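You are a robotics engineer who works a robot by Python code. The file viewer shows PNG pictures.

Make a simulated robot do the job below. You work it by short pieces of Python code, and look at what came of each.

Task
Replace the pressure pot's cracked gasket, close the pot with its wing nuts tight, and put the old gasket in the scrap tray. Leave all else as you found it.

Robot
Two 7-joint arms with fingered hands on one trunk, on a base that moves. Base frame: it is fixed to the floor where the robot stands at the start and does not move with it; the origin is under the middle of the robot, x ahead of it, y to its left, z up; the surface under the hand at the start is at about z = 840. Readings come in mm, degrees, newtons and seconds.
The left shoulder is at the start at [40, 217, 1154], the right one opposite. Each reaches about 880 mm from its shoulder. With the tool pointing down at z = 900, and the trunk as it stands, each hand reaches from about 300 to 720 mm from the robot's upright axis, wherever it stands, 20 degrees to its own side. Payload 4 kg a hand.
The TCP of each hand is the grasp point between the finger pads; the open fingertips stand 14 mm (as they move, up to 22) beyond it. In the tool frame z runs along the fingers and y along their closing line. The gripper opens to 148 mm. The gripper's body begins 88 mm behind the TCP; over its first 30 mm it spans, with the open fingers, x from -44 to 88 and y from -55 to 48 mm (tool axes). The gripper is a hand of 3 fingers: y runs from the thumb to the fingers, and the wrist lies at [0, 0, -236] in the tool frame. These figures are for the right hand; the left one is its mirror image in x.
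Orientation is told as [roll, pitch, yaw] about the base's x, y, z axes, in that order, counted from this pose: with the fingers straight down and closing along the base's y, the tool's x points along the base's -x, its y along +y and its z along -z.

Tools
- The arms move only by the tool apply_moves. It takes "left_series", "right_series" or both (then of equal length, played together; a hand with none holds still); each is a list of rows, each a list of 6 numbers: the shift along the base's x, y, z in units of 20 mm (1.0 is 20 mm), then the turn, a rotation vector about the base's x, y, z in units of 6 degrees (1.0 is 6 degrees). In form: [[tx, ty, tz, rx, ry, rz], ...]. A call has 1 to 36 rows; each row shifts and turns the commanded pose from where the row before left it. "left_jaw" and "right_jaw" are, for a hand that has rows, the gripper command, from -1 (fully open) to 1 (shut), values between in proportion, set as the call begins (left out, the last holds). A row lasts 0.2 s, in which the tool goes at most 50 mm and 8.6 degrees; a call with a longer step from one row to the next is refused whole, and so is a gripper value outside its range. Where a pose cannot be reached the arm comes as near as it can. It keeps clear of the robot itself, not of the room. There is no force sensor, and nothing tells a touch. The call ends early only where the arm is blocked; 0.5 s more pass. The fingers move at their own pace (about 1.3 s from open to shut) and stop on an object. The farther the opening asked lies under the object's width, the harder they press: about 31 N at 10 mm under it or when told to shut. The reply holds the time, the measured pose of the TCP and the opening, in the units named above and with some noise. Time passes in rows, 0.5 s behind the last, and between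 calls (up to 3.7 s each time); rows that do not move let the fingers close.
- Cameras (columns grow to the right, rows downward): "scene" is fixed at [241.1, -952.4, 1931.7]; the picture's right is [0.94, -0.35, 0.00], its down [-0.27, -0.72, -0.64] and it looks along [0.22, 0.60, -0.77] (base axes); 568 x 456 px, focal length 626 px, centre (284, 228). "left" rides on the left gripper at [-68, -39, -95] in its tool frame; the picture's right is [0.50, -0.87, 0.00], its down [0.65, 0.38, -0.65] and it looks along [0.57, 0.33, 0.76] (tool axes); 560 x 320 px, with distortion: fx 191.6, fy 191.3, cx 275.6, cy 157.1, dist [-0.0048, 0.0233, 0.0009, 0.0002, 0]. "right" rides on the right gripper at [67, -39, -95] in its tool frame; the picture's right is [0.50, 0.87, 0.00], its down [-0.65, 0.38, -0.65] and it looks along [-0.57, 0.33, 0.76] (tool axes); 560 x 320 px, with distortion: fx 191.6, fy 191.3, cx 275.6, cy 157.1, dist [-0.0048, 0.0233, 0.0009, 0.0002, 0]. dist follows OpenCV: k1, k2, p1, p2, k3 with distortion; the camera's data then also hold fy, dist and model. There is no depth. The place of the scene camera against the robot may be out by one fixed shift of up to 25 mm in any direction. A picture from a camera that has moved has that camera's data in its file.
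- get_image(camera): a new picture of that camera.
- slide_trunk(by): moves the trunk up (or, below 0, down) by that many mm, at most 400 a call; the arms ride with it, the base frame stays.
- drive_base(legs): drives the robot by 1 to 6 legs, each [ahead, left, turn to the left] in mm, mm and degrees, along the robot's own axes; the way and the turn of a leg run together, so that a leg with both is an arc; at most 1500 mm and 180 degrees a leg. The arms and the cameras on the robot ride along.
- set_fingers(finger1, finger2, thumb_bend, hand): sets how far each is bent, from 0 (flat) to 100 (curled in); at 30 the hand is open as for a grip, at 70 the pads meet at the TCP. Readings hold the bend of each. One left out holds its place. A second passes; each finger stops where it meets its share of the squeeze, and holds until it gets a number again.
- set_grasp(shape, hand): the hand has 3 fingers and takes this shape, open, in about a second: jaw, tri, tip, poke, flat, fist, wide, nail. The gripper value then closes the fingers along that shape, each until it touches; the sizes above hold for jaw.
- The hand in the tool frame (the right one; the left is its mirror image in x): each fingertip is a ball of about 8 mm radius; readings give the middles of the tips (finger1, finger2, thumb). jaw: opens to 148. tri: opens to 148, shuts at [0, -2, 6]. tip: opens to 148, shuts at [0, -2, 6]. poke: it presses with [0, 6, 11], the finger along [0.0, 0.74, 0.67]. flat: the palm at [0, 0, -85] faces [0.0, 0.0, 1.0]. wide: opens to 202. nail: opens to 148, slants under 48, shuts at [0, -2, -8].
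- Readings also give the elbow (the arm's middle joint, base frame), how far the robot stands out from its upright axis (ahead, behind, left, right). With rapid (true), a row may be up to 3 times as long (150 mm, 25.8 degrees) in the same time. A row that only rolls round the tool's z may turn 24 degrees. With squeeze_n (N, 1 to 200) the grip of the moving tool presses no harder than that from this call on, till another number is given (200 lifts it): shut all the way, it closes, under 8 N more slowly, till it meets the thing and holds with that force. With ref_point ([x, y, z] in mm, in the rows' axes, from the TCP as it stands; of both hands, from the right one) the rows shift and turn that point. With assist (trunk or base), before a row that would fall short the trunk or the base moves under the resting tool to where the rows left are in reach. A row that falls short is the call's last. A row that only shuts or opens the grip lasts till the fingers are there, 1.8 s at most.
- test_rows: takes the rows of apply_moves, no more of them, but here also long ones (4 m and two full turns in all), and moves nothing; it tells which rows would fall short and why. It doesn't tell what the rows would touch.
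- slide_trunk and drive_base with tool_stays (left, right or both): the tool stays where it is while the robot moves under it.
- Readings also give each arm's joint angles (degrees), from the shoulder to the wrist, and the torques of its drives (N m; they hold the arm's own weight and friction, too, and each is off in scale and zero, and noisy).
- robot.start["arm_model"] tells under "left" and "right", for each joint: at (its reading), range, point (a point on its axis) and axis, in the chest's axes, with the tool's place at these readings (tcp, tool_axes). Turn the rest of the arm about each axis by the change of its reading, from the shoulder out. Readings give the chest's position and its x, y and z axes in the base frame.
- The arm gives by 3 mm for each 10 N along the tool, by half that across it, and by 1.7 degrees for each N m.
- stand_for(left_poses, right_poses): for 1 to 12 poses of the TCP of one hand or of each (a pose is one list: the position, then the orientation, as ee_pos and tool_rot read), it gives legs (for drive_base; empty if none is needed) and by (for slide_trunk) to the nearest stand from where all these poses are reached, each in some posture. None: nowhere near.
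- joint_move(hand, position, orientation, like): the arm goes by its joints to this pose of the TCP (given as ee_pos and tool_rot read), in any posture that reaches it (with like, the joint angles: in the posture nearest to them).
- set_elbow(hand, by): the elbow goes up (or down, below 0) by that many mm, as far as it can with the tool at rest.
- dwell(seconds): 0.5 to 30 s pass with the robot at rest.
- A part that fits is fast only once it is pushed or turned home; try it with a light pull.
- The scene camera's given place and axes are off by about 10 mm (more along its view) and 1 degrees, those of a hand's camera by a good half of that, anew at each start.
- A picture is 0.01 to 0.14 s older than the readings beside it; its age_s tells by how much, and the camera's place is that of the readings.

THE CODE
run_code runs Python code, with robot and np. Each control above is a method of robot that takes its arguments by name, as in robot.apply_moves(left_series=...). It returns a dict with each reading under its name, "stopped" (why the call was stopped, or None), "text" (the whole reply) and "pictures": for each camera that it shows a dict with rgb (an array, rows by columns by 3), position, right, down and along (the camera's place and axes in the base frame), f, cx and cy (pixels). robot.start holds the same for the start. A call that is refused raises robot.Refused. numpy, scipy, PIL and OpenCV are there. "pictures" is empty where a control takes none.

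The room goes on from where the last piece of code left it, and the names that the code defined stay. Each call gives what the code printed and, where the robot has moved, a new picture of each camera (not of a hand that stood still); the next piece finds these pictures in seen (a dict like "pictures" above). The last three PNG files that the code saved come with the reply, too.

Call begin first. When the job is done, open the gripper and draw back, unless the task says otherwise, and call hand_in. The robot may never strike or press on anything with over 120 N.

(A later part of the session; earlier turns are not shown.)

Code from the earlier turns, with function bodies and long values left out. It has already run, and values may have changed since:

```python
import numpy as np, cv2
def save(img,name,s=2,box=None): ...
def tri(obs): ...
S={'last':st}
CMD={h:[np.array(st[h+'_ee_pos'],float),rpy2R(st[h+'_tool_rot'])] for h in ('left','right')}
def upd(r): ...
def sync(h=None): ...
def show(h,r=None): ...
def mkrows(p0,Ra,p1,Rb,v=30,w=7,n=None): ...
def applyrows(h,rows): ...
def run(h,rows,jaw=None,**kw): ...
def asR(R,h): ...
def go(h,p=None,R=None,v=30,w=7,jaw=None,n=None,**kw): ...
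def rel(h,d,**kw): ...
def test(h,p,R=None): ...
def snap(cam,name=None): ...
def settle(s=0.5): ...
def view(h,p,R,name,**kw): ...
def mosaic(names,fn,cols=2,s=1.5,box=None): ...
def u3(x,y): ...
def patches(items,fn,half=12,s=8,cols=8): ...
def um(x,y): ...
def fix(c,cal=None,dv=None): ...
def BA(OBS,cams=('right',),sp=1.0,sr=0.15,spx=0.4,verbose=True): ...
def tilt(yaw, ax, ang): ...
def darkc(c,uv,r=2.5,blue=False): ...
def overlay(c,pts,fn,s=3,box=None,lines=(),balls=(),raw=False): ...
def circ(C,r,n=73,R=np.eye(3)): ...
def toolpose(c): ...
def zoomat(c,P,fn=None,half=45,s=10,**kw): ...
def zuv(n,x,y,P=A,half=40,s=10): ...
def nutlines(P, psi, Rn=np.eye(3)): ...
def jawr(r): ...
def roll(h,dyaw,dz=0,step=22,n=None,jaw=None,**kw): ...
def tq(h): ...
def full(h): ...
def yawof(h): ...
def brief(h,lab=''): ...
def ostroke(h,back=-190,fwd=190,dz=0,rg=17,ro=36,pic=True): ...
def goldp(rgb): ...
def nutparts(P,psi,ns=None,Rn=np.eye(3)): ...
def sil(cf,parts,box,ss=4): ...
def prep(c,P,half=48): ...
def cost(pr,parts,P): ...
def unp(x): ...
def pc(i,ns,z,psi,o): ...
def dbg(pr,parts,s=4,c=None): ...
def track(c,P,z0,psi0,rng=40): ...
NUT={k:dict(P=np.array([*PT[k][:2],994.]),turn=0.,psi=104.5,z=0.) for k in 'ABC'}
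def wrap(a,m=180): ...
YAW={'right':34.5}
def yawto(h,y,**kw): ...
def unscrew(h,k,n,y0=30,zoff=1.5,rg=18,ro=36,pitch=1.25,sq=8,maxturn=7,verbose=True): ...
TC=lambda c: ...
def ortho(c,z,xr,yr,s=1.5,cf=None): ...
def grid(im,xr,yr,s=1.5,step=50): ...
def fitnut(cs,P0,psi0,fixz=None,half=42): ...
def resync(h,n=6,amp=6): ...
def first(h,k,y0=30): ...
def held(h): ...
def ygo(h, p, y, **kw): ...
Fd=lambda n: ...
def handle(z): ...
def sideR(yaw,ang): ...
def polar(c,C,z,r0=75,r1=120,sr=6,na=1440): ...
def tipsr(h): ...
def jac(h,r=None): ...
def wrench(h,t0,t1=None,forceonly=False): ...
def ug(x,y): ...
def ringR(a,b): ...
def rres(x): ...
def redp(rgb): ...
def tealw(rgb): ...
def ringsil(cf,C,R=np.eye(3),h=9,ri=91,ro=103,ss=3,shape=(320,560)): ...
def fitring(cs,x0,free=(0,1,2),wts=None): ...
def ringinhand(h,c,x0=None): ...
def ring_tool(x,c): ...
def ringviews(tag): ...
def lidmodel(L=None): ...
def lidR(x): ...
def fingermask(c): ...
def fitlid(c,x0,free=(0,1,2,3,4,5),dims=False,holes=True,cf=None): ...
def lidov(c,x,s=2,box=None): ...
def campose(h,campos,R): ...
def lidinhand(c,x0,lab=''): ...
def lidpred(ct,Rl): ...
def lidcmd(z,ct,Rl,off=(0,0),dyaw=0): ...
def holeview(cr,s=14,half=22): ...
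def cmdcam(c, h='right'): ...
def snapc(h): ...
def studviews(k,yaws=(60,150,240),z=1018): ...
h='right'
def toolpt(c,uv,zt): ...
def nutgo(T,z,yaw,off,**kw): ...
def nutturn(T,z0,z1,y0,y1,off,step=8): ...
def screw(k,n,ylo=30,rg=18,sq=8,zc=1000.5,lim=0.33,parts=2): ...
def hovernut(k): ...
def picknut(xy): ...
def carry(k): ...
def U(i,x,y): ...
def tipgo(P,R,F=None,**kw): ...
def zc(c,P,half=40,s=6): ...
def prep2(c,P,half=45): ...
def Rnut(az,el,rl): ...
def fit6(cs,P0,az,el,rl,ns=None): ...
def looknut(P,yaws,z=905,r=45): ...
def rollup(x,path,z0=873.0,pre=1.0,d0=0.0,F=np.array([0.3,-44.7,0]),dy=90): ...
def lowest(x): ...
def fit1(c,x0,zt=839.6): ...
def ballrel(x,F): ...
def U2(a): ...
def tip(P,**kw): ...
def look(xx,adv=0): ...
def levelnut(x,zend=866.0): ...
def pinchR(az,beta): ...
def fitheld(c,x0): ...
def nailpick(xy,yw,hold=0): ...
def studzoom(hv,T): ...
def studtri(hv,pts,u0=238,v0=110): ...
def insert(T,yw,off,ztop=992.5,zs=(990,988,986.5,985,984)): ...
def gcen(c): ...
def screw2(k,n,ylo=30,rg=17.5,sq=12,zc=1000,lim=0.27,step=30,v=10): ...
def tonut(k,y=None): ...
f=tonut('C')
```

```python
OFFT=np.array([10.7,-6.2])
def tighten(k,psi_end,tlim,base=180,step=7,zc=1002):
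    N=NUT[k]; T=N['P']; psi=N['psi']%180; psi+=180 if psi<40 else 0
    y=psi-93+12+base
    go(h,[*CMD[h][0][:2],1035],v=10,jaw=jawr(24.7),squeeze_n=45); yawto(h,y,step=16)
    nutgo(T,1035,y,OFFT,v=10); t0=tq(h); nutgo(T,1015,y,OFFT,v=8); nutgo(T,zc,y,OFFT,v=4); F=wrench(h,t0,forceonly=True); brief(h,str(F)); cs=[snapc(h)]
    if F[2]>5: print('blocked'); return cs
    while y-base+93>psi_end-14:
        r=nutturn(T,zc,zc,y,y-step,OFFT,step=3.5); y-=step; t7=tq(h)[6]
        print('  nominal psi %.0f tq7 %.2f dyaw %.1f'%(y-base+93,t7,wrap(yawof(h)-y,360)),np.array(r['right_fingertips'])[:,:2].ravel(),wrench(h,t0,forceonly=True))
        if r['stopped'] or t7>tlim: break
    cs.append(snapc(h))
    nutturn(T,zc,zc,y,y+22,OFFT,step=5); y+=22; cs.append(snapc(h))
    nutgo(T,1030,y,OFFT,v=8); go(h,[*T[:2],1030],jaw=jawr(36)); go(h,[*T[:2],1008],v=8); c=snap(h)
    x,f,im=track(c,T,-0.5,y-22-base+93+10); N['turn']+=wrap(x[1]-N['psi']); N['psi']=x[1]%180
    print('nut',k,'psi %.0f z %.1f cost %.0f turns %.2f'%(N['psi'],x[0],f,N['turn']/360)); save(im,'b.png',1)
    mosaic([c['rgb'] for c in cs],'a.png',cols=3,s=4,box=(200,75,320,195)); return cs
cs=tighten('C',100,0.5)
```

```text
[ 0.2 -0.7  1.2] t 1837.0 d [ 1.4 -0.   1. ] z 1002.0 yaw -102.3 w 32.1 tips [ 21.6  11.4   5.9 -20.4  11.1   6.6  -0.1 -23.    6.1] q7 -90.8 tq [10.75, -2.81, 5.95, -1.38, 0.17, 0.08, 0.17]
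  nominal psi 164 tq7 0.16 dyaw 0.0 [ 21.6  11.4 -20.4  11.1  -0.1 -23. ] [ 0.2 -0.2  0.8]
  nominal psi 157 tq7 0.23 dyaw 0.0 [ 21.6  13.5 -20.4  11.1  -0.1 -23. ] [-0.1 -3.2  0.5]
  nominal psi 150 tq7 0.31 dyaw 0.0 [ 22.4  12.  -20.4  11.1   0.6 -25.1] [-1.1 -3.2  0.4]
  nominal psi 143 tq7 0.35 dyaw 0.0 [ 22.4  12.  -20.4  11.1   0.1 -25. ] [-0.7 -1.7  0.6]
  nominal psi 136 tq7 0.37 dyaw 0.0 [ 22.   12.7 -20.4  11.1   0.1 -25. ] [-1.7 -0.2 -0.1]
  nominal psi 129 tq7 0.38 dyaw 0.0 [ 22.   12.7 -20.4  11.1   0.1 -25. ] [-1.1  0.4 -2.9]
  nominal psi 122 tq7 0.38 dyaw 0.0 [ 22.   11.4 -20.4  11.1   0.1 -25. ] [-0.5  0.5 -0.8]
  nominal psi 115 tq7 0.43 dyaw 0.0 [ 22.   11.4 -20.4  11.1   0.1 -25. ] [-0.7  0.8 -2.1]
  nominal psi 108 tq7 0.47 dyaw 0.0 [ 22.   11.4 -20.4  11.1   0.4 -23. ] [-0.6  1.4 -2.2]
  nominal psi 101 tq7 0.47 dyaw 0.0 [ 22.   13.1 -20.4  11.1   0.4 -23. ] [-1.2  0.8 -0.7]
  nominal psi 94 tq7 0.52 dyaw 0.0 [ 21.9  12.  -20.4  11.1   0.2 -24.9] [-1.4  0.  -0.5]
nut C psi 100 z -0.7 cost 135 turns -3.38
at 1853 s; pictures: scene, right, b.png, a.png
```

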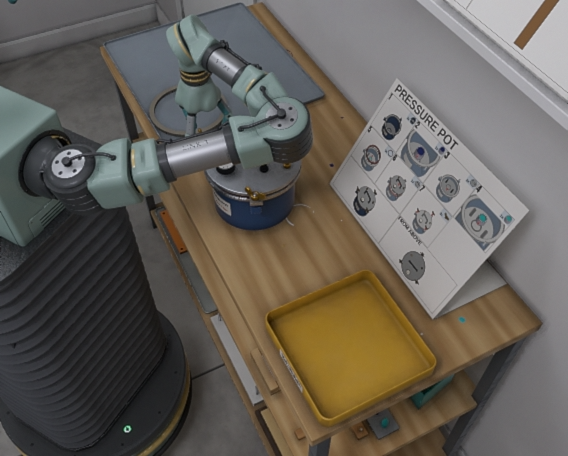

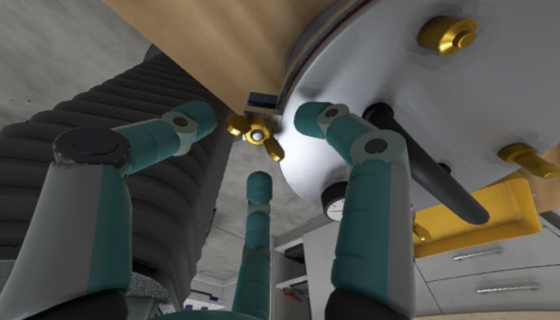

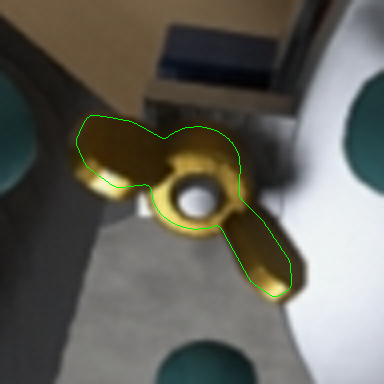

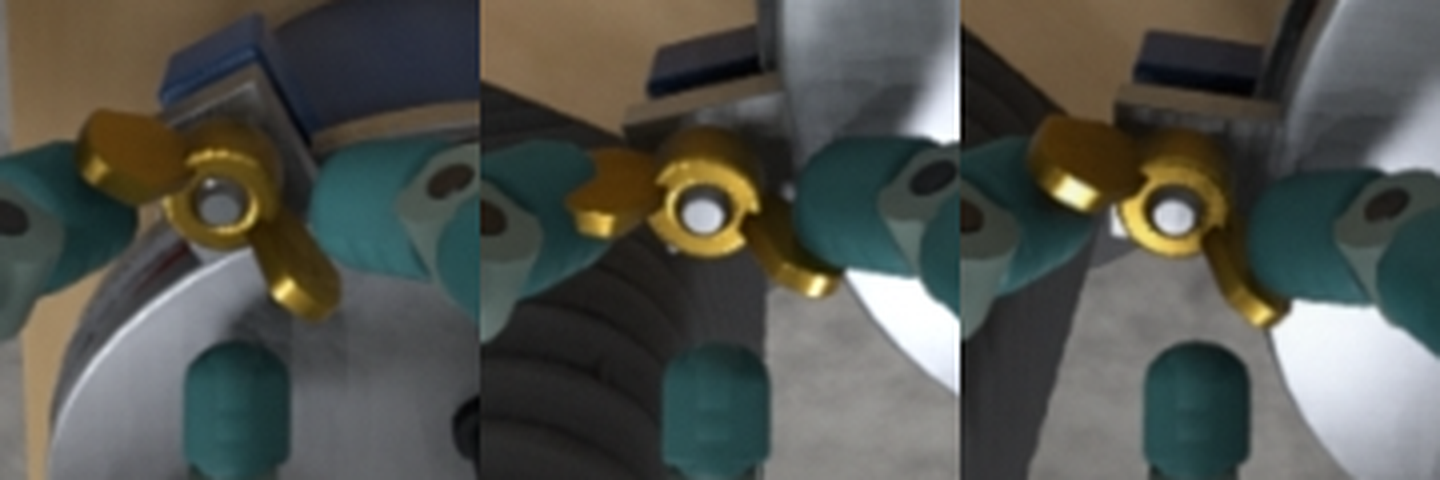

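```python
def over(k):
    N=NUT[k]; go(h,[*CMD[h][0][:2],1072],v=15); r=go(h,[*N['P'][:2],1072],v=25); print(r['right_joint angles'],r['right_elbow'])
over('A'); cs=tighten('A',98,0.5)
```

```text
[129.4, 85.9, -96.7, 126.2, -129.5, 150.6, -90.0] [437.3, -387.7, 1183.8]
[ 0.3 -1.6  2.6] t 1862.1 d [ 0.9 -0.4  0.7] z 1002.0 yaw -128.4 w 32.6 tips [ 20.8  11.6   6.3 -20.9  12.3   6.   -0.6 -24.7   5.9] q7 -109.6 tq [4.05, -7.31, 5.47, -1.02, 0.31, 0.08, 0.16]
  nominal psi 138 tq7 0.16 dyaw 0.0 [ 20.8  11.6 -20.9  12.3  -0.6 -24.7] [ 0.2 -1.   1.3]
  nominal psi 131 tq7 0.21 dyaw 0.0 [ 21.9  11.9 -20.9  12.3  -0.6 -24.7] [-1.  -2.4  2.3]
  nominal psi 124 tq7 0.30 dyaw 0.0 [ 24.7  12.3 -20.9  12.3  -0.6 -24.7] [-2.4 -0.6  1.5]
  nominal psi 117 tq7 0.44 dyaw 0.0 [ 23.6  12.3 -20.9  12.3  -0.6 -24.7] [-2.  -1.3  2. ]
  nominal psi 110 tq7 0.47 dyaw 0.0 [ 22.5  12.3 -20.9  12.3   0.  -25.2] [-3.   0.4  0. ]
  nominal psi 103 tq7 0.48 dyaw 0.0 [ 22.5  12.3 -20.9  12.3   0.  -25.2] [-1.3  2.6 -1.7]
  nominal psi 96 tq7 0.51 dyaw 0.0 [ 22.5  12.3 -20.9  12.3   0.  -25.2] [-2.1  2.9 -0.4]
nut A psi 105 z 0.5 cost 158 turns -3.35
at 1874 s; pictures: scene, right, b.png, a.png
```

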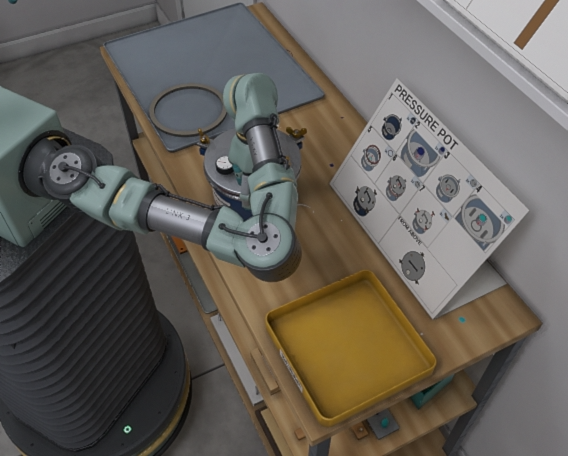

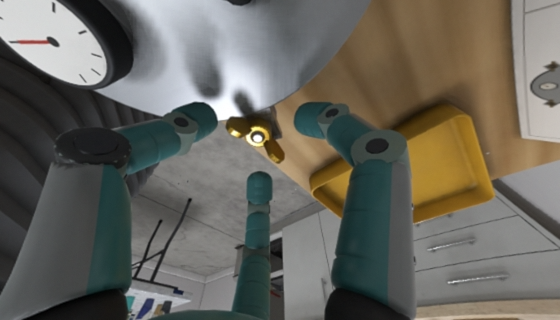

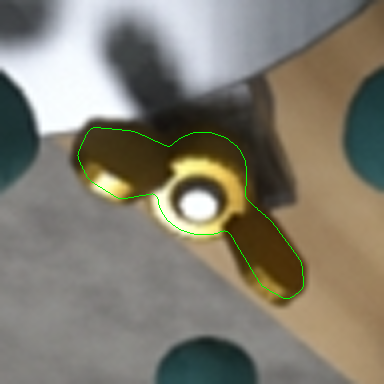

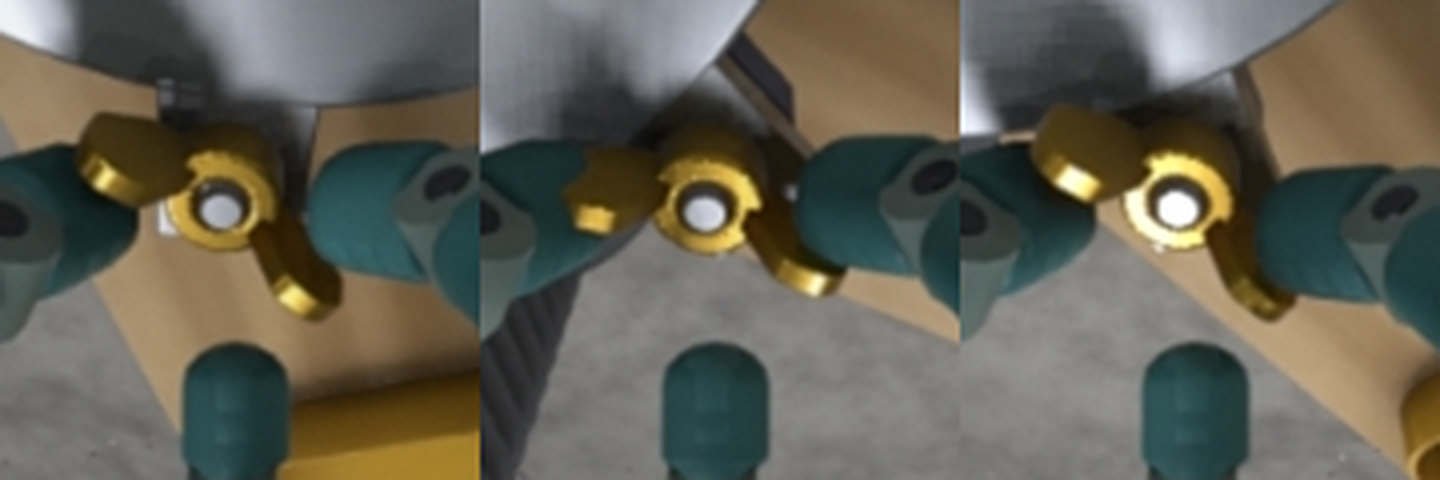

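```python
print(NUT['A']['psi'])
over('B'); cs=tighten('B',98,0.5)
```

```text
105.40429622475048
[109.2, 58.5, -89.5, 87.8, -131.5, 136.5, -95.1] [515.9, -235.7, 1223.9]
[ 0.1 -0.6  0.3] t 1883.8 d [ 1.2 -0.8  0.5] z 1002.0 yaw -108.0 w 32.8 tips [ 21.2  12.5   5.6 -20.2  11.8   5.6  -0.7 -24.1   6.3] q7 -132.8 tq [12.0, -3.23, 7.23, -0.6, 0.3, 0.08, 0.16]
  nominal psi 158 tq7 0.11 dyaw 0.0 [ 21.2  12.5 -20.2  11.8  -0.7 -24.1] [ 0.3 -0.4  1. ]
  nominal psi 151 tq7 0.23 dyaw 0.0 [ 21.8  12.  -20.2  11.8  -0.7 -24.1] [-0.1 -0.5  0.6]
  nominal psi 144 tq7 0.31 dyaw 0.0 [ 21.8  12.  -20.2  11.8   0.6 -25. ] [-2.  -1.4  0.3]
  nominal psi 137 tq7 0.26 dyaw 0.0 [ 21.7  11.8 -16.5   8.7   0.2 -22.2] [0.5 1.  0. ]
  nominal psi 130 tq7 0.36 dyaw 0.0 [ 23.6  11.8 -17.8  11.    0.2 -22.2] [-1.1 -2.4 -0.9]
  nominal psi 123 tq7 0.38 dyaw 0.0 [ 23.6  11.8 -16.2   9.6  -0.3 -22.1] [-2.  -2.  -1.2]
  nominal psi 116 tq7 0.40 dyaw 0.0 [ 25.4  11.4 -18.7  11.1  -0.2 -23. ] [-1.5 -1.3  0.5]
  nominal psi 109 tq7 0.42 dyaw 0.0 [ 26.   10.5 -18.7  11.8  -0.2 -23. ] [-4.1 -1.6 -1.1]
  nominal psi 102 tq7 0.48 dyaw 0.0 [ 26.   10.5 -18.7  11.8  -0.2 -23. ] [-5.1 -1.8  0.1]
  nominal psi 95 tq7 0.47 dyaw 0.0 [ 26.9  11.3 -18.7  11.8  -0.2 -23. ] [-5.  -0.3 -0.5]
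  nominal psi 88 tq7 0.51 dyaw -0.0 [ 26.9  11.3 -18.7  11.8   0.1 -21.9] [-5.9  0.4 -1.8]
nut B psi 103 z 0.3 cost 94 turns -3.36
at 1900 s; pictures: scene, right, b.png, a.png
```

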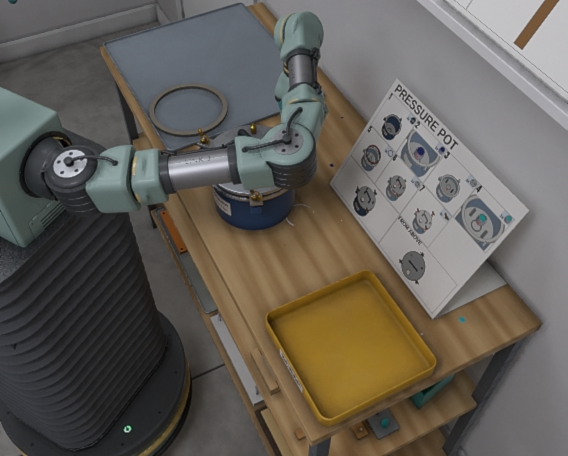

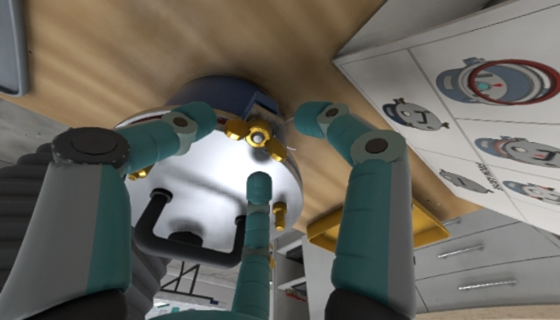

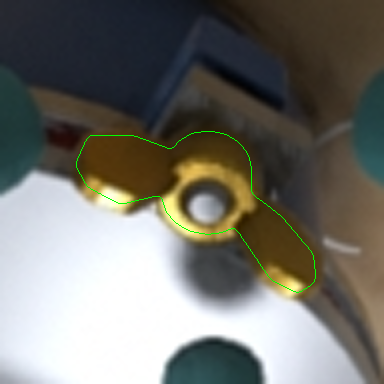

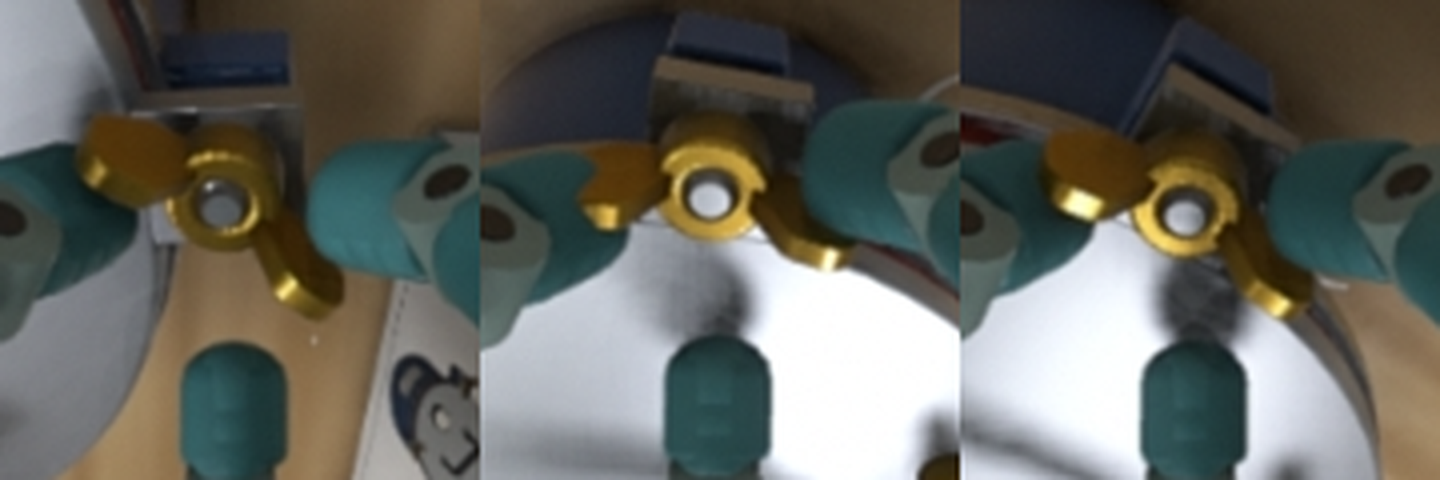

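```python
cs=tighten('B',72,0.66,step=6)
```

```text
[-0.3 -0.5  0.6] t 1905.0 d [1.2 0.4 0.6] z 1002.0 yaw -157.8 w 34.0 tips [ 21.7  12.2   5.7 -21.1  11.5   5.7   0.2 -25.2   6.2] q7 -83.4 tq [11.92, -2.46, 7.25, -0.36, 0.28, 0.06, 0.16]
  nominal psi 109 tq7 0.16 dyaw 0.0 [ 21.7  12.2 -21.1  11.5   0.2 -25.2] [-0.3  0.5  0.7]
  nominal psi 103 tq7 0.18 dyaw 0.0 [ 21.6  12.7 -21.1  11.5  -0.2 -23.6] [-2.  -0.6  0.7]
  nominal psi 97 tq7 0.31 dyaw 0.0 [ 23.5  11.1 -21.1  11.5  -0.2 -23.6] [-3.5  0.1  1.3]
  nominal psi 91 tq7 0.46 dyaw -0.0 [ 24.6  11.7 -21.1  11.5  -0.2 -23.6] [-3.5  2.4  0.3]
  nominal psi 85 tq7 0.56 dyaw -0.0 [ 23.5  11.3 -21.1  11.5   0.2 -23.8] [-2.4  2.9 -0.5]
  nominal psi 79 tq7 0.59 dyaw -0.0 [ 22.1  13.2 -21.1  11.5  -0.4 -26.6] [-0.5  4.3  0.1]
  nominal psi 73 tq7 0.60 dyaw -0.0 [ 20.9  11.8 -21.1  11.5  -0.4 -26.6] [ 1.   4.1 -0.8]
  nominal psi 67 tq7 0.66 dyaw -0.0 [ 20.9  11.8 -21.1  11.5  -0.4 -26.6] [ 1.1  5.  -2.2]
  nominal psi 61 tq7 0.70 dyaw -0.0 [ 20.9  11.8 -21.1  11.5  -0.4 -26.6] [ 1.4  7.  -1.1]
nut B psi 72 z -2.6 cost 101 turns -3.45
at 1919 s; pictures: scene, right, b.png, a.png
```

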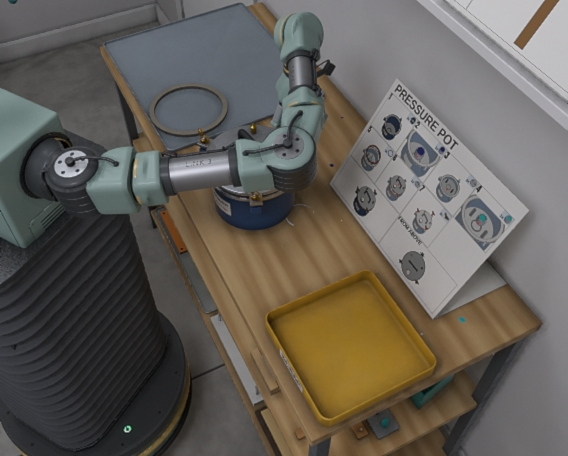

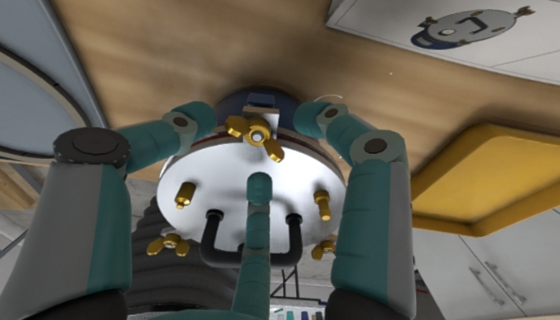

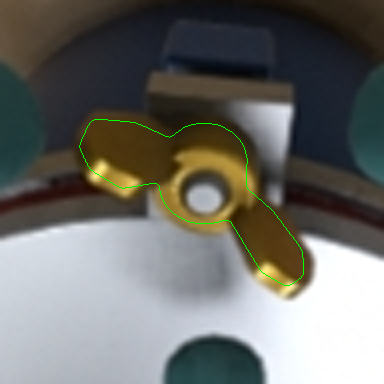

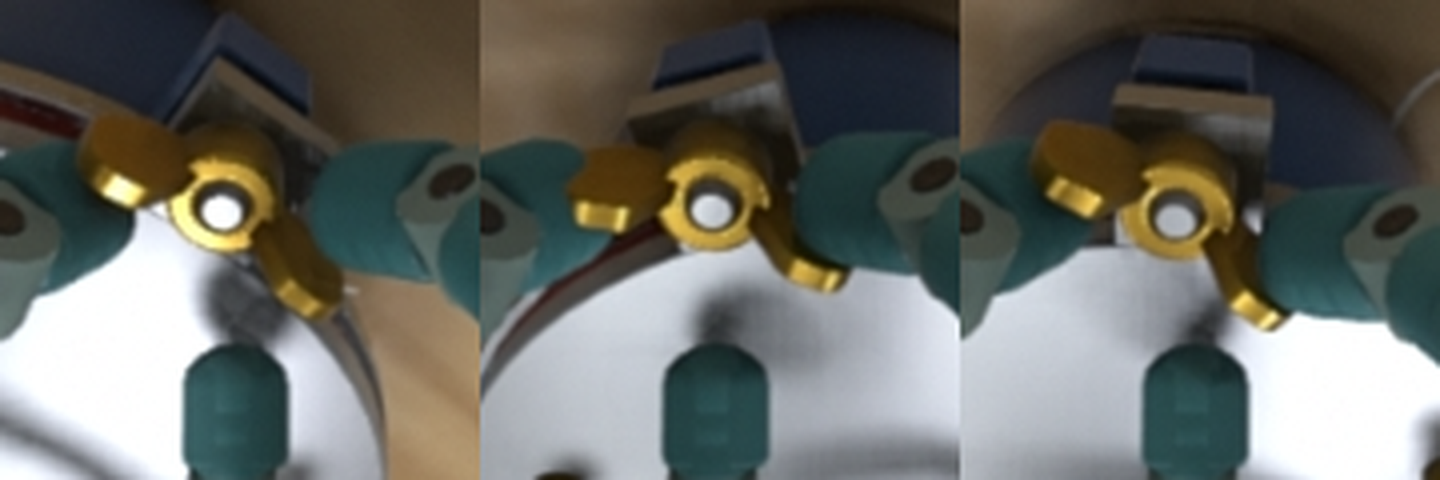

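```python
over('C'); cs=tighten('C',72,0.66,step=6)
over('A'); cs=tighten('A',72,0.66,step=6)
print({k:(round(float(N['psi'])),round(float(N['turn']/360),2)) for k,N in NUT.items()})
```

```text
[100.6, 50.2, -69.0, 123.3, -122.8, 141.8, -17.2] [527.4, -184.4, 1205.0]
[-0.8  0.4  0.5] t 1928.3 d [0.2 0.1 1. ] z 1002.0 yaw -161.4 w 32.1 tips [ 20.8  12.2   6.1 -21.   10.9   5.9  -0.7 -25.1   5.8] q7 -35.5 tq [11.14, -0.53, 5.76, -1.2, 0.16, 0.05, 0.14]
  nominal psi 106 tq7 0.13 dyaw 0.0 [ 22.2  11.7 -21.   10.9  -0.7 -25.1] [-0.7  1.   0.3]
  nominal psi 100 tq7 0.22 dyaw 0.0 [ 22.8  12.2 -21.   10.9  -0.5 -25. ] [-0.9  0.9 -0.1]
  nominal psi 94 tq7 0.34 dyaw 0.0 [ 24.   12.2 -21.   10.9  -0.1 -24.7] [-2.8  2.5 -0.7]
  nominal psi 88 tq7 0.55 dyaw -0.0 [ 25.1  12.2 -21.   10.9  -0.2 -23.6] [-5.3  3.4 -1.4]
  nominal psi 82 tq7 0.60 dyaw -0.0 [ 23.1  11.9 -21.   10.9   0.4 -25.6] [-3.4  4.1 -1.3]
  nominal psi 76 tq7 0.65 dyaw -0.0 [ 22.2  13.1 -21.   10.9   0.4 -25.6] [-3.5  4.4 -0.9]
  nominal psi 70 tq7 0.61 dyaw -0.0 [ 22.2  13.1 -21.   10.9   0.4 -25.6] [-3.4  4.4 -1. ]
  nominal psi 64 tq7 0.74 dyaw -0.0 [ 21.7  12.6 -21.   10.9   0.4 -25.6] [-3.7  6.6 -1.7]
nut C psi 72 z -2.0 cost 85 turns -3.46
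[116.6, 85.9, -82.9, 126.8, -131.2, 153.0, -60.7] [438.8, -389.3, 1183.2]
[ 0.3 -1.1  3.3] t 1952.5 d [-0.8 -0.1  1.5] z 1002.0 yaw -155.6 w 33.5 tips [ 21.3  10.9   6.2 -21.8  11.6   6.3   0.  -25.1   6. ] q7 -79.9 tq [3.96, -4.04, 5.4, -1.09, 0.3, 0.06, 0.16]
  nominal psi 111 tq7 0.15 dyaw 0.0 [ 21.3  10.9 -21.8  11.6   0.  -25.1] [ 0.2 -0.1  1.6]
  nominal psi 105 tq7 0.17 dyaw 0.0 [ 22.5  12.3 -21.8  11.6   0.  -25.1] [ 0.3 -0.5  2.7]
  nominal psi 99 tq7 0.18 dyaw 0.0 [ 22.7  13.7 -21.8  11.6   0.  -25.1] [-0.   0.4  1.8]
  nominal psi 93 tq7 0.38 dyaw 0.0 [ 25.7  11.9 -21.8  11.6   0.4 -24. ] [-1.8  1.9  0.8]
  nominal psi 87 tq7 0.54 dyaw -0.0 [ 24.   12.2 -21.8  11.6   0.5 -23.5] [-1.9  2.2  1.4]
  nominal psi 81 tq7 0.59 dyaw -0.0 [ 24.   12.2 -21.8  11.6   0.6 -24.7] [0.4 2.9 1.6]
  nominal psi 75 tq7 0.60 dyaw -0.0 [ 21.4  11.9 -21.8  11.6   0.6 -24.7] [ 1.2  4.3 -2. ]
  nominal psi 69 tq7 0.65 dyaw -0.0 [ 21.4  11.9 -21.8  11.6   0.6 -24.7] [ 1.5  4.8 -1.6]
  nominal psi 63 tq7 0.62 dyaw -0.0 [ 21.4  11.9 -21.8  11.6   0.6 -24.7] [ 2.   5.1 -1.7]
  nominal psi 57 tq7 0.73 dyaw -0.0 [ 21.6  13.4 -21.8  11.6   0.6 -24.7] [ 3.2  5.2 -1.1]
nut A psi 69 z -0.4 cost 72 turns -3.45
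{'A': (69, -3.45), 'B': (72, -3.45), 'C': (72, -3.46)}
at 1968 s; pictures: scene, right, b.png, a.png
```

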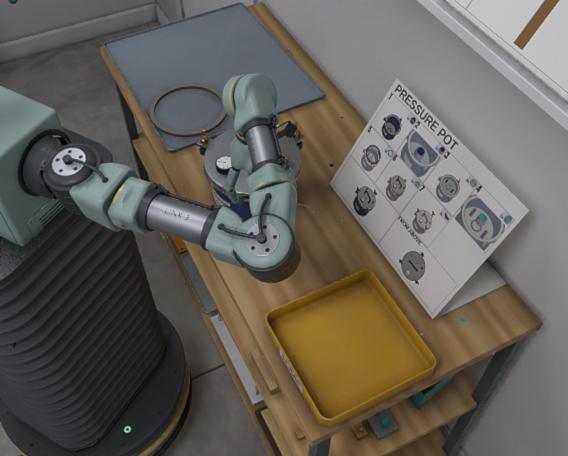

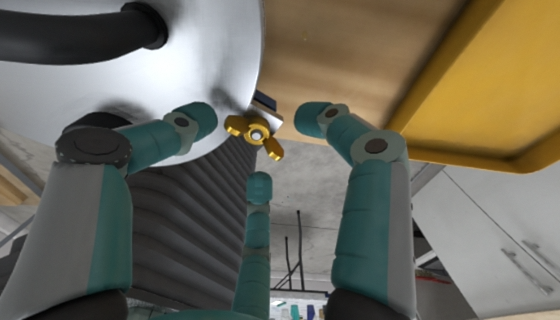

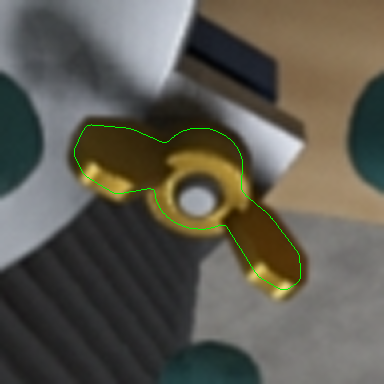

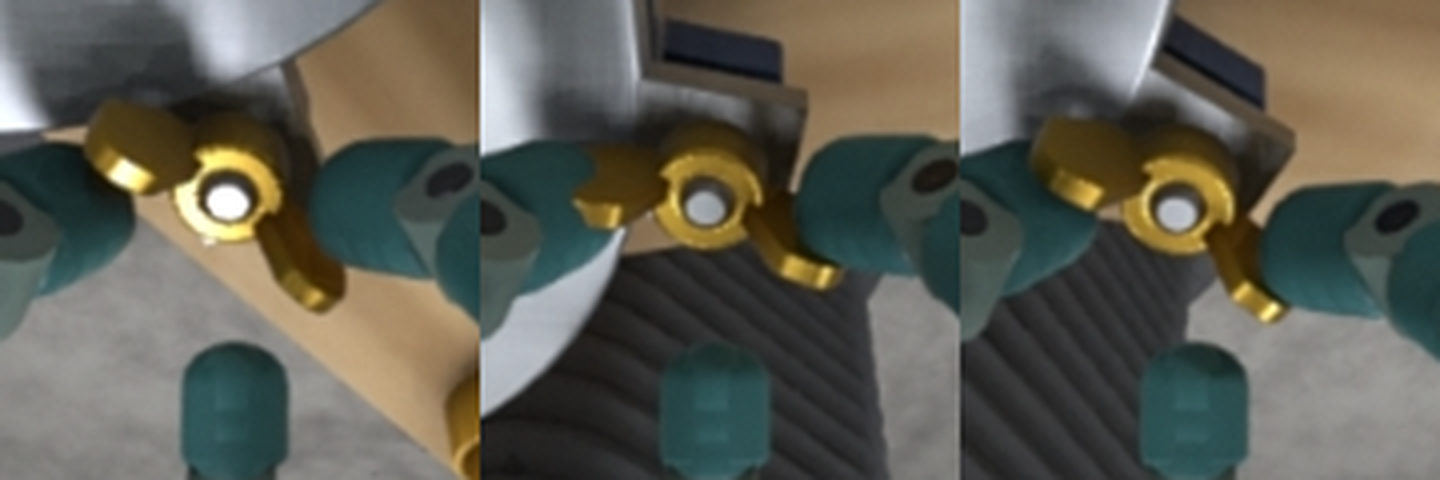

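```python
go(h,[*CMD[h][0][:2],1085],v=15); ygo(h,[520,-250,1085],120,v=25)
sc=snap('scene'); s0=dict(robot.start['pictures']['scene']); s0['cam']='scene'
try: f0,f1=fix(s0),fix(sc)
except Exception as e: f0,f1=s0,sc
xr=(280,900); yr=(120,820)
a=grid(ortho(s0,845,xr,yr,1.1,cf=f0),xr,yr,1.1); b=grid(ortho(sc,845,xr,yr,1.1,cf=f1),xr,yr,1.1)
save(np.hstack([a,b]),'a.png',1)
save(np.hstack([s0['rgb'],sc['rgb']]),'b.png',1.4)
```

```text
at 1971 s; pictures: scene, right, a.png, b.png
```

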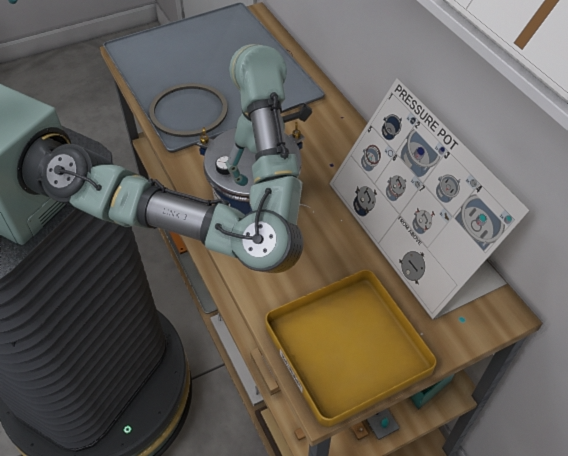

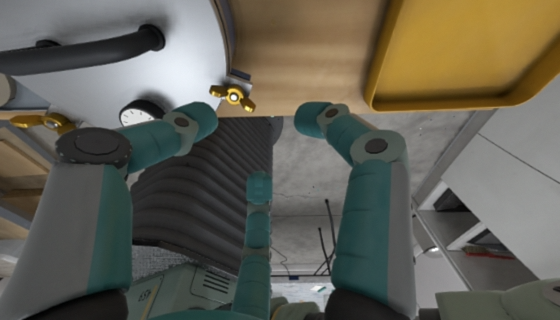

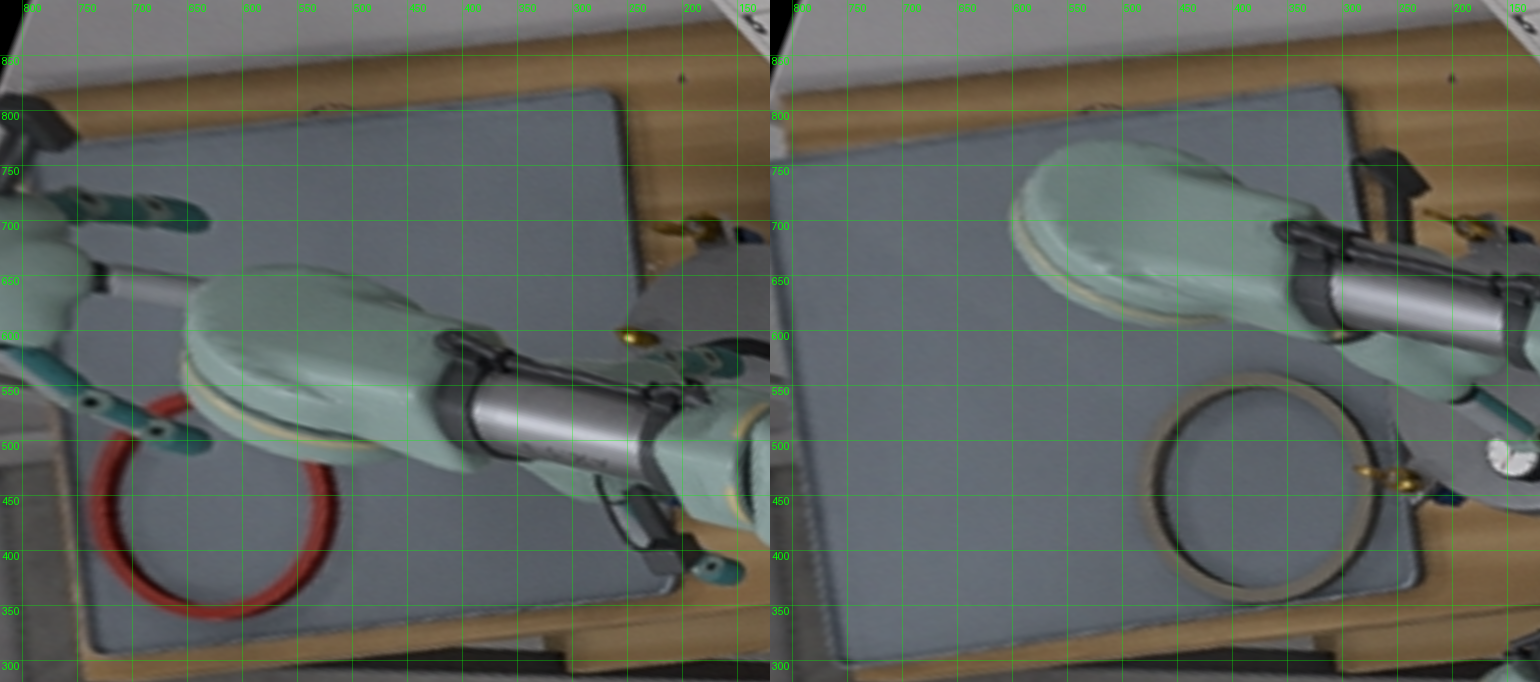

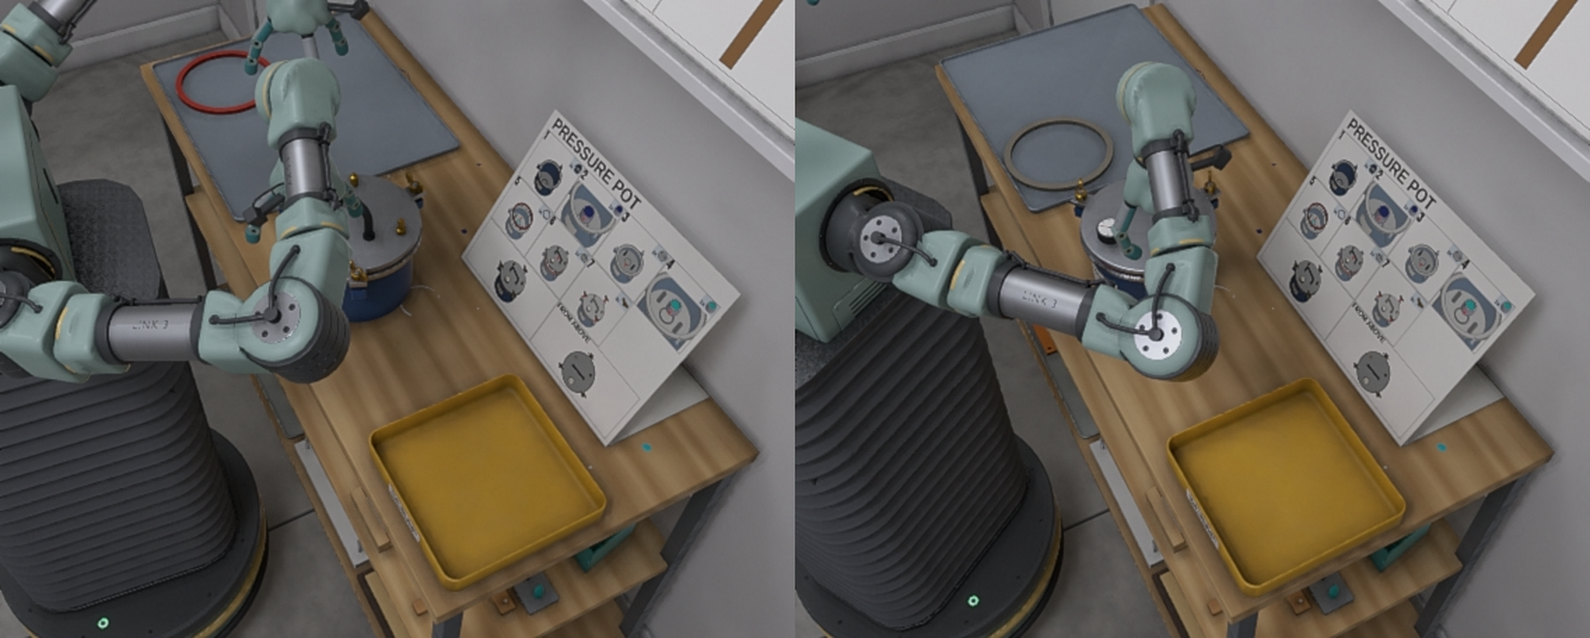

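```python
ygo(h,[600,100,1090],186.5,v=30,jaw=jawr(50),squeeze_n=30); go(h,[607,280,1000],v=25); go(h,[607,280,880],v=20); go(h,[607,280,866],v=6); settle(); t0=tq(h); brief(h); c=snapc(h)
for z in (862,860,859,858,857,856):
    go(h,[607,280,z],n=1); settle(); F=wrench(h,t0,forceonly=True); print(z,F)
    if F[2]>2.2: break
z+=1.3; go(h,[607,280,z],n=1); c=snapc(h)
xr=(520,720); yr=(160,360); save(grid(ortho(c,843,xr,yr,3.5,cf=cmdcam(c)),xr,yr,3.5,step=20),'a.png',1)
```

```text
t 1980.8 d [-25.3  76.8   5.5] z 866.0 yaw -173.5 w 84.5 tips [ 43.7  24.7   6.4 -43.4  24.4   5.6  -0.1 -50.8   6.1] q7 -111.7 tq [19.51, -1.27, 0.68, -1.4, 0.26, 0.25, 0.09]
862 [-0.3 -0.5 -0.4]
860 [-0.3 -0.3 -0.4]
859 [-0.3 -0.5 -0.3]
858 [-0.3 -0.5 -0.4]
857 [-0.3 -0.3 -0.3]
856 [-0.2 -0.5 -0.6]
at 1989 s; pictures: scene, right, a.png
```

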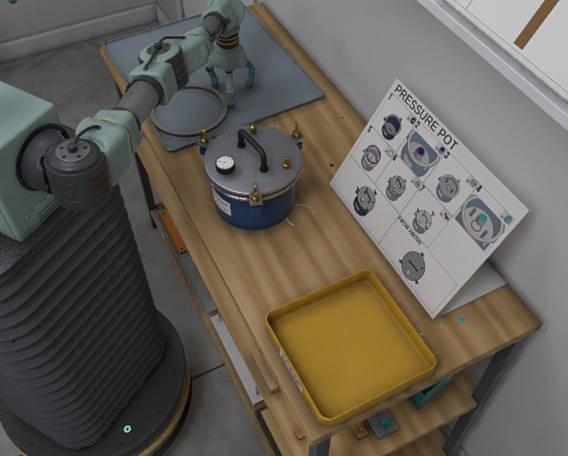

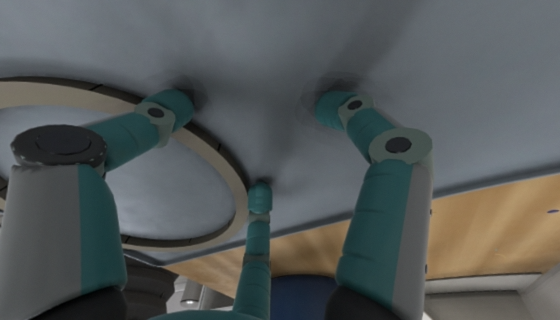

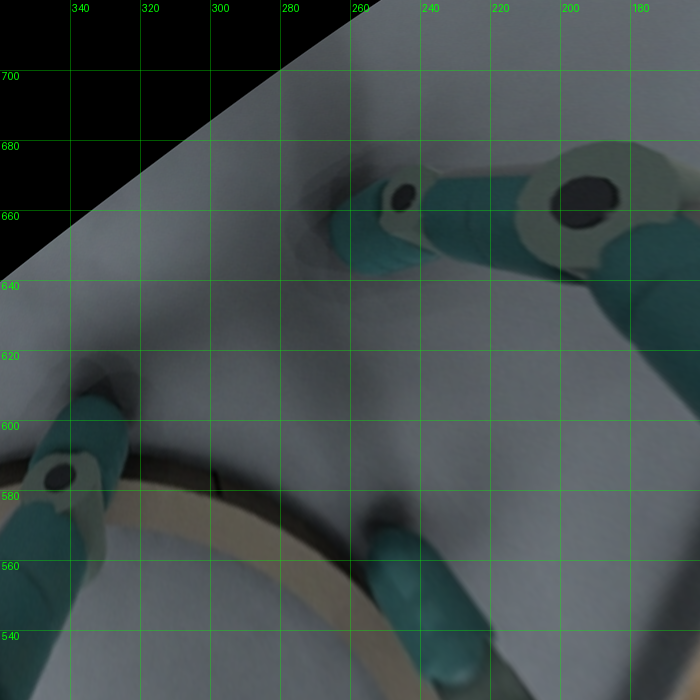

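```python
rel(h,[0,0,35],v=10); sync(h); YAW[h]=186.5+wrap(yawof(h)-186.5,360); resync(h,4); print(CMD[h][0],YAW[h],S['last']['right_joint angles'])
def chk(h):
    d=np.array(S['last'][h+'_ee_pos'])-CMD[h][0]
    if np.linalg.norm(d)>6: raise RuntimeError('pose off %s %s'%(d,S['last']['text'][:300]))
ygo(h,[607,280,895],186.5,v=15); chk(h); go(h,[607,280,866],v=6); settle(); t0=tq(h); brief(h); chk(h)
for z in (862,860,859,858,857,856):
    go(h,[607,280,z],n=1); settle(); F=wrench(h,t0,forceonly=True); print(z,F)
    if F[2]>2.0: break
z+=1.3; go(h,[607,280,z],n=1); c=snapc(h)
xr=(520,720); yr=(160,360); save(grid(ortho(c,843,xr,yr,3.5,cf=cmdcam(c)),xr,yr,3.5,step=20),'a.png',1)
```

```text
resync right [ 2.2 -0.5 -0.7] sd [1.2 0.9 0.4] [0.08, 0.0, -0.15]
[582.3 359.2 896.2] 221.5 [87.4, -10.6, -101.4, -0.1, -112.6, 105.5, -114.2]
Traceback (most recent call last):
  File "code164", line 5, in <module>
    ygo(h,[607,280,895],186.5,v=15); chk(h); go(h,[607,280,866],v=6); settle(); t0=tq(h); brief(h); chk(h)
                                     ~~~^^^
  File "code164", line 4, in chk
    if np.linalg.norm(d)>6: raise RuntimeError('pose off %s %s'%(d,S['last']['text'][:300]))
                            ^^^^^^^^^^^^^^^^^^^^^^^^^^^^^^^^^^^^^^^^^^^^^^^^^^^^^^^^^^^^^^^^
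RuntimeError: pose off [-23.7  79.4   0.8] t: 1996.4
left_ee_pos: [82.3, 573.0, 1130.3]
left_tool_rot: [-0.2, 0.0, 159.7]
left_grip_width: 54.9
left_shape: jaw
left_bend: [55.0, 55.0, 55.0]
left_fingertips: [[-30.6, 18.0, 5.5], [30.8, 18.8, 5.4], [-0.2, -36.1, 6.1]]
left_joint angles: [135.1, 60.8, -114.5, 99.6, -112.6, 127.5, 20.9]
left_joi
at 1996 s; pictures: scene, right
```

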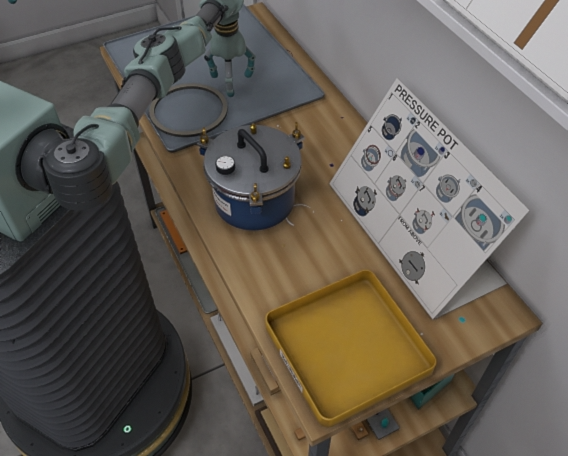

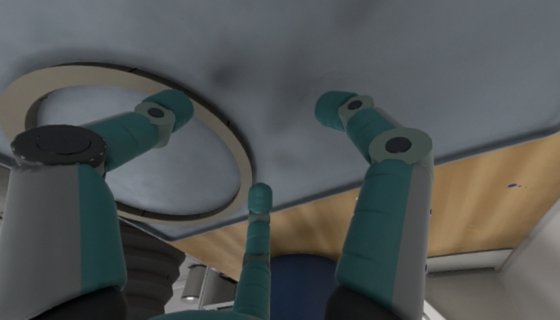

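```python
print(S['last']['text']); print(CMD[h], YAW, yawof(h))
```

```text
t: 1996.4
left_ee_pos: [82.3, 573.0, 1130.3]
left_tool_rot: [-0.2, 0.0, 159.7]
left_grip_width: 54.9
left_shape: jaw
left_bend: [55.0, 55.0, 55.0]
left_fingertips: [[-30.6, 18.0, 5.5], [30.8, 18.8, 5.4], [-0.2, -36.1, 6.1]]
left_joint angles: [135.1, 60.8, -114.5, 99.6, -112.6, 127.5, 20.9]
left_joint torques: [11.72, -5.21, 5.53, -0.76, -0.11, 0.04, -0.23]
left_elbow: [-186.5, 521.7, 1298.7]
right_ee_pos: [583.3, 359.4, 895.8]
right_tool_rot: [0.3, 0.1, -138.7]
right_grip_width: 84.5
right_shape: jaw
right_bend: [48.0, 47.0, 47.0]
right_fingertips: [[43.7, 24.7, 6.4], [-43.4, 24.4, 5.6], [-0.1, -50.8, 6.1]]
right_joint angles: [87.4, -10.6, -101.4, -0.1, -112.6, 105.5, -114.2]
right_joint torques: [20.08, -0.7, 0.62, -12.56, 0.26, 0.17, 0.12]
right_elbow: [374.8, 159.1, 1141.4]
right hand out of reach, approached as far as the arm can: row 1 (row 1: joint 4 at its end (1 is at the shoulder); short by 14.0 mm and 6.0 degrees)
right joints allow a turn about the tool's z of: [280.0, -70.0]
trunk travel left (down, up): [-335.0, 170.0]
robot x, y, heading: [4.5, 2.8, 40.1]
stands out: [771.0, 276.0, 599.0, 279.0]
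chest position: [2.8, 5.4, 1164.4]
chest axes: [[0.7675, 0.6411, -0.0048], [-0.6411, 0.7675, -0.0019], [0.0025, 0.0045, 1.0]]
[array([607., 280., 895.]), array([[ 1. ,  0.1,  0. ],
       [ 0.1, -1. ,  0. ],
       [-0. , -0. , -1. ]])] {'right': 186.5, 'left': np.float64(139.9)} -173.5
at 1996 s; pictures: none, as the robot has not moved
```

```python
r=upd(robot.slide_trunk(by=110)); print(r['stopped'],r['right_ee_pos'],r['right_joint angles'],r['right_joint torques'])
try:
    r=upd(robot.joint_move(hand='right',position=[560,230,1060],orientation=[0,0,-173.5],like=[100,25,-105,75,-125,115,-60]))
    print(r['stopped'],r['right_ee_pos'],r['right_tool_rot'],r['right_joint angles'],r['right_joint torques'],r['right_elbow'],r['trunk travel left (down, up)'])
except robot.Refused as e: print('refused',e)
sync(); YAW[h]=186.5+wrap(yawof(h)-186.5,360); print(YAW)
```

```text
None [583.4, 359.1, 1006.2] [87.3, -10.5, -102.6, 0.0, -111.4, 105.3, -114.0] [20.37, -1.3, 0.45, -2.48, 0.29, 0.26, 0.08]
None [558.8, 229.6, 1059.0] [0.1, 0.0, -173.4] [92.9, 30.4, -91.9, 80.2, -122.7, 109.3, -42.2] [17.56, -0.14, 6.7, -0.86, 0.26, 0.05, 0.09] [526.7, -49.8, 1299.8] [-445.0, 60.0]
{'right': np.float64(186.60000000000002), 'left': np.float64(139.9)}
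at 2002 s; pictures: scene, right, left
```

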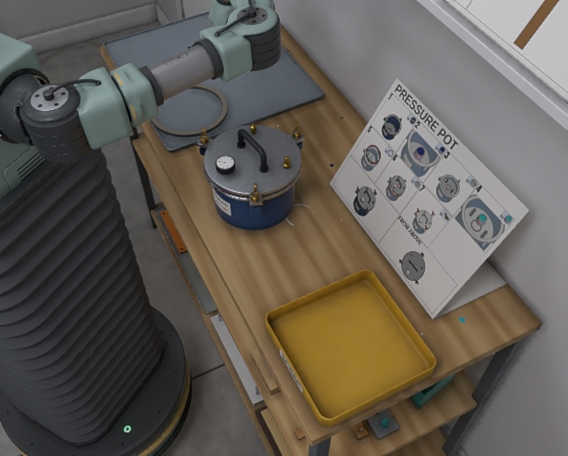

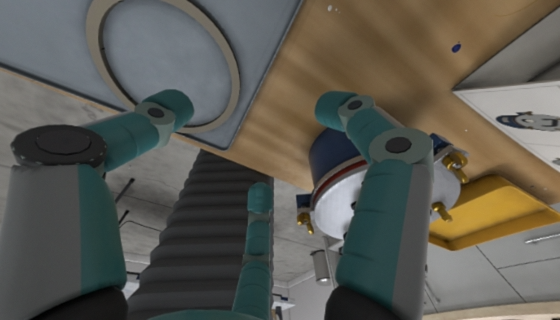

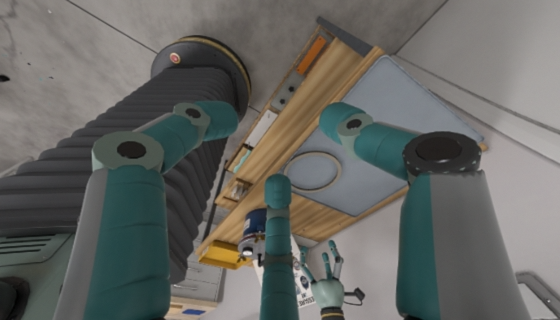

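```python
def run(h,rows,jaw=None,**kw):
    r=None
    for i in range(0,len(rows),36):
        part=[[float(x) for x in q] for q in rows[i:i+36]]
        a={h+'_series':part}
        if jaw is not None: a[h+'_jaw']=jaw
        r=upd(robot.apply_moves(**a,**kw)); applyrows(h,part)
        d=np.array(r[h+'_ee_pos'])-CMD[h][0]
        if r.get('stopped') or 'out of reach' in r['text'] or np.linalg.norm(d)>9:
            sync(h); raise RuntimeError('short/blocked %s %s\n%s'%(r.get('stopped'),d,[l for l in r['text'].split('\n') if 'reach' in l or 'block' in l]))
    return r
r=upd(robot.slide_trunk(by=-110)); sync(); YAW[h]=186.5+wrap(yawof(h)-186.5,360); resync(h,4); print(CMD[h][0],YAW,S['last']['right_joint angles'])
PM=np.array([598,276.])
ygo(h,[*PM,895],186.5,v=15); go(h,[*PM,866],v=6); settle(); t0=tq(h); brief(h); print(S['last']['right_joint angles'])
for z in (862,860,859,858,857,856):
    go(h,[*PM,z],n=1); settle(); F=wrench(h,t0,forceonly=True); print(z,F)
    if F[2]>2.0: break
z+=1.3; go(h,[*PM,z],n=1); c=snapc(h)
xr=(520,720); yr=(160,360); save(grid(ortho(c,843,xr,yr,3.5,cf=cmdcam(c)),xr,yr,3.5,step=20),'a.png',1)
```

```text
resync right [ 0.6 -2.3 -1.2] sd [1.  1.  0.7] [-0.1, 0.04, 0.01]
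[559.5 228.6 949.7] {'right': np.float64(186.60000000000002), 'left': np.float64(139.9)} [93.0, 30.6, -92.1, 80.5, -122.6, 109.2, -42.0]
 t 2012.3 d [ 0.5  0.8 -0.6] z 866.0 yaw -173.5 w 84.5 tips [ 43.7  24.7   6.4 -43.4  24.4   5.6  -0.1 -50.8   6.1] q7 -51.2 tq [19.45, 0.1, 5.61, -0.25, 0.24, 0.16, 0.13]
[84.9, 19.7, -93.3, 55.8, -122.0, 99.9, -51.2]
862 [ 0.1 -0.3  0.5]
860 [ 0.  -0.1  0.3]
859 [ 0.1 -0.4  2.7]
at 2016 s; pictures: scene, right, left, a.png
```

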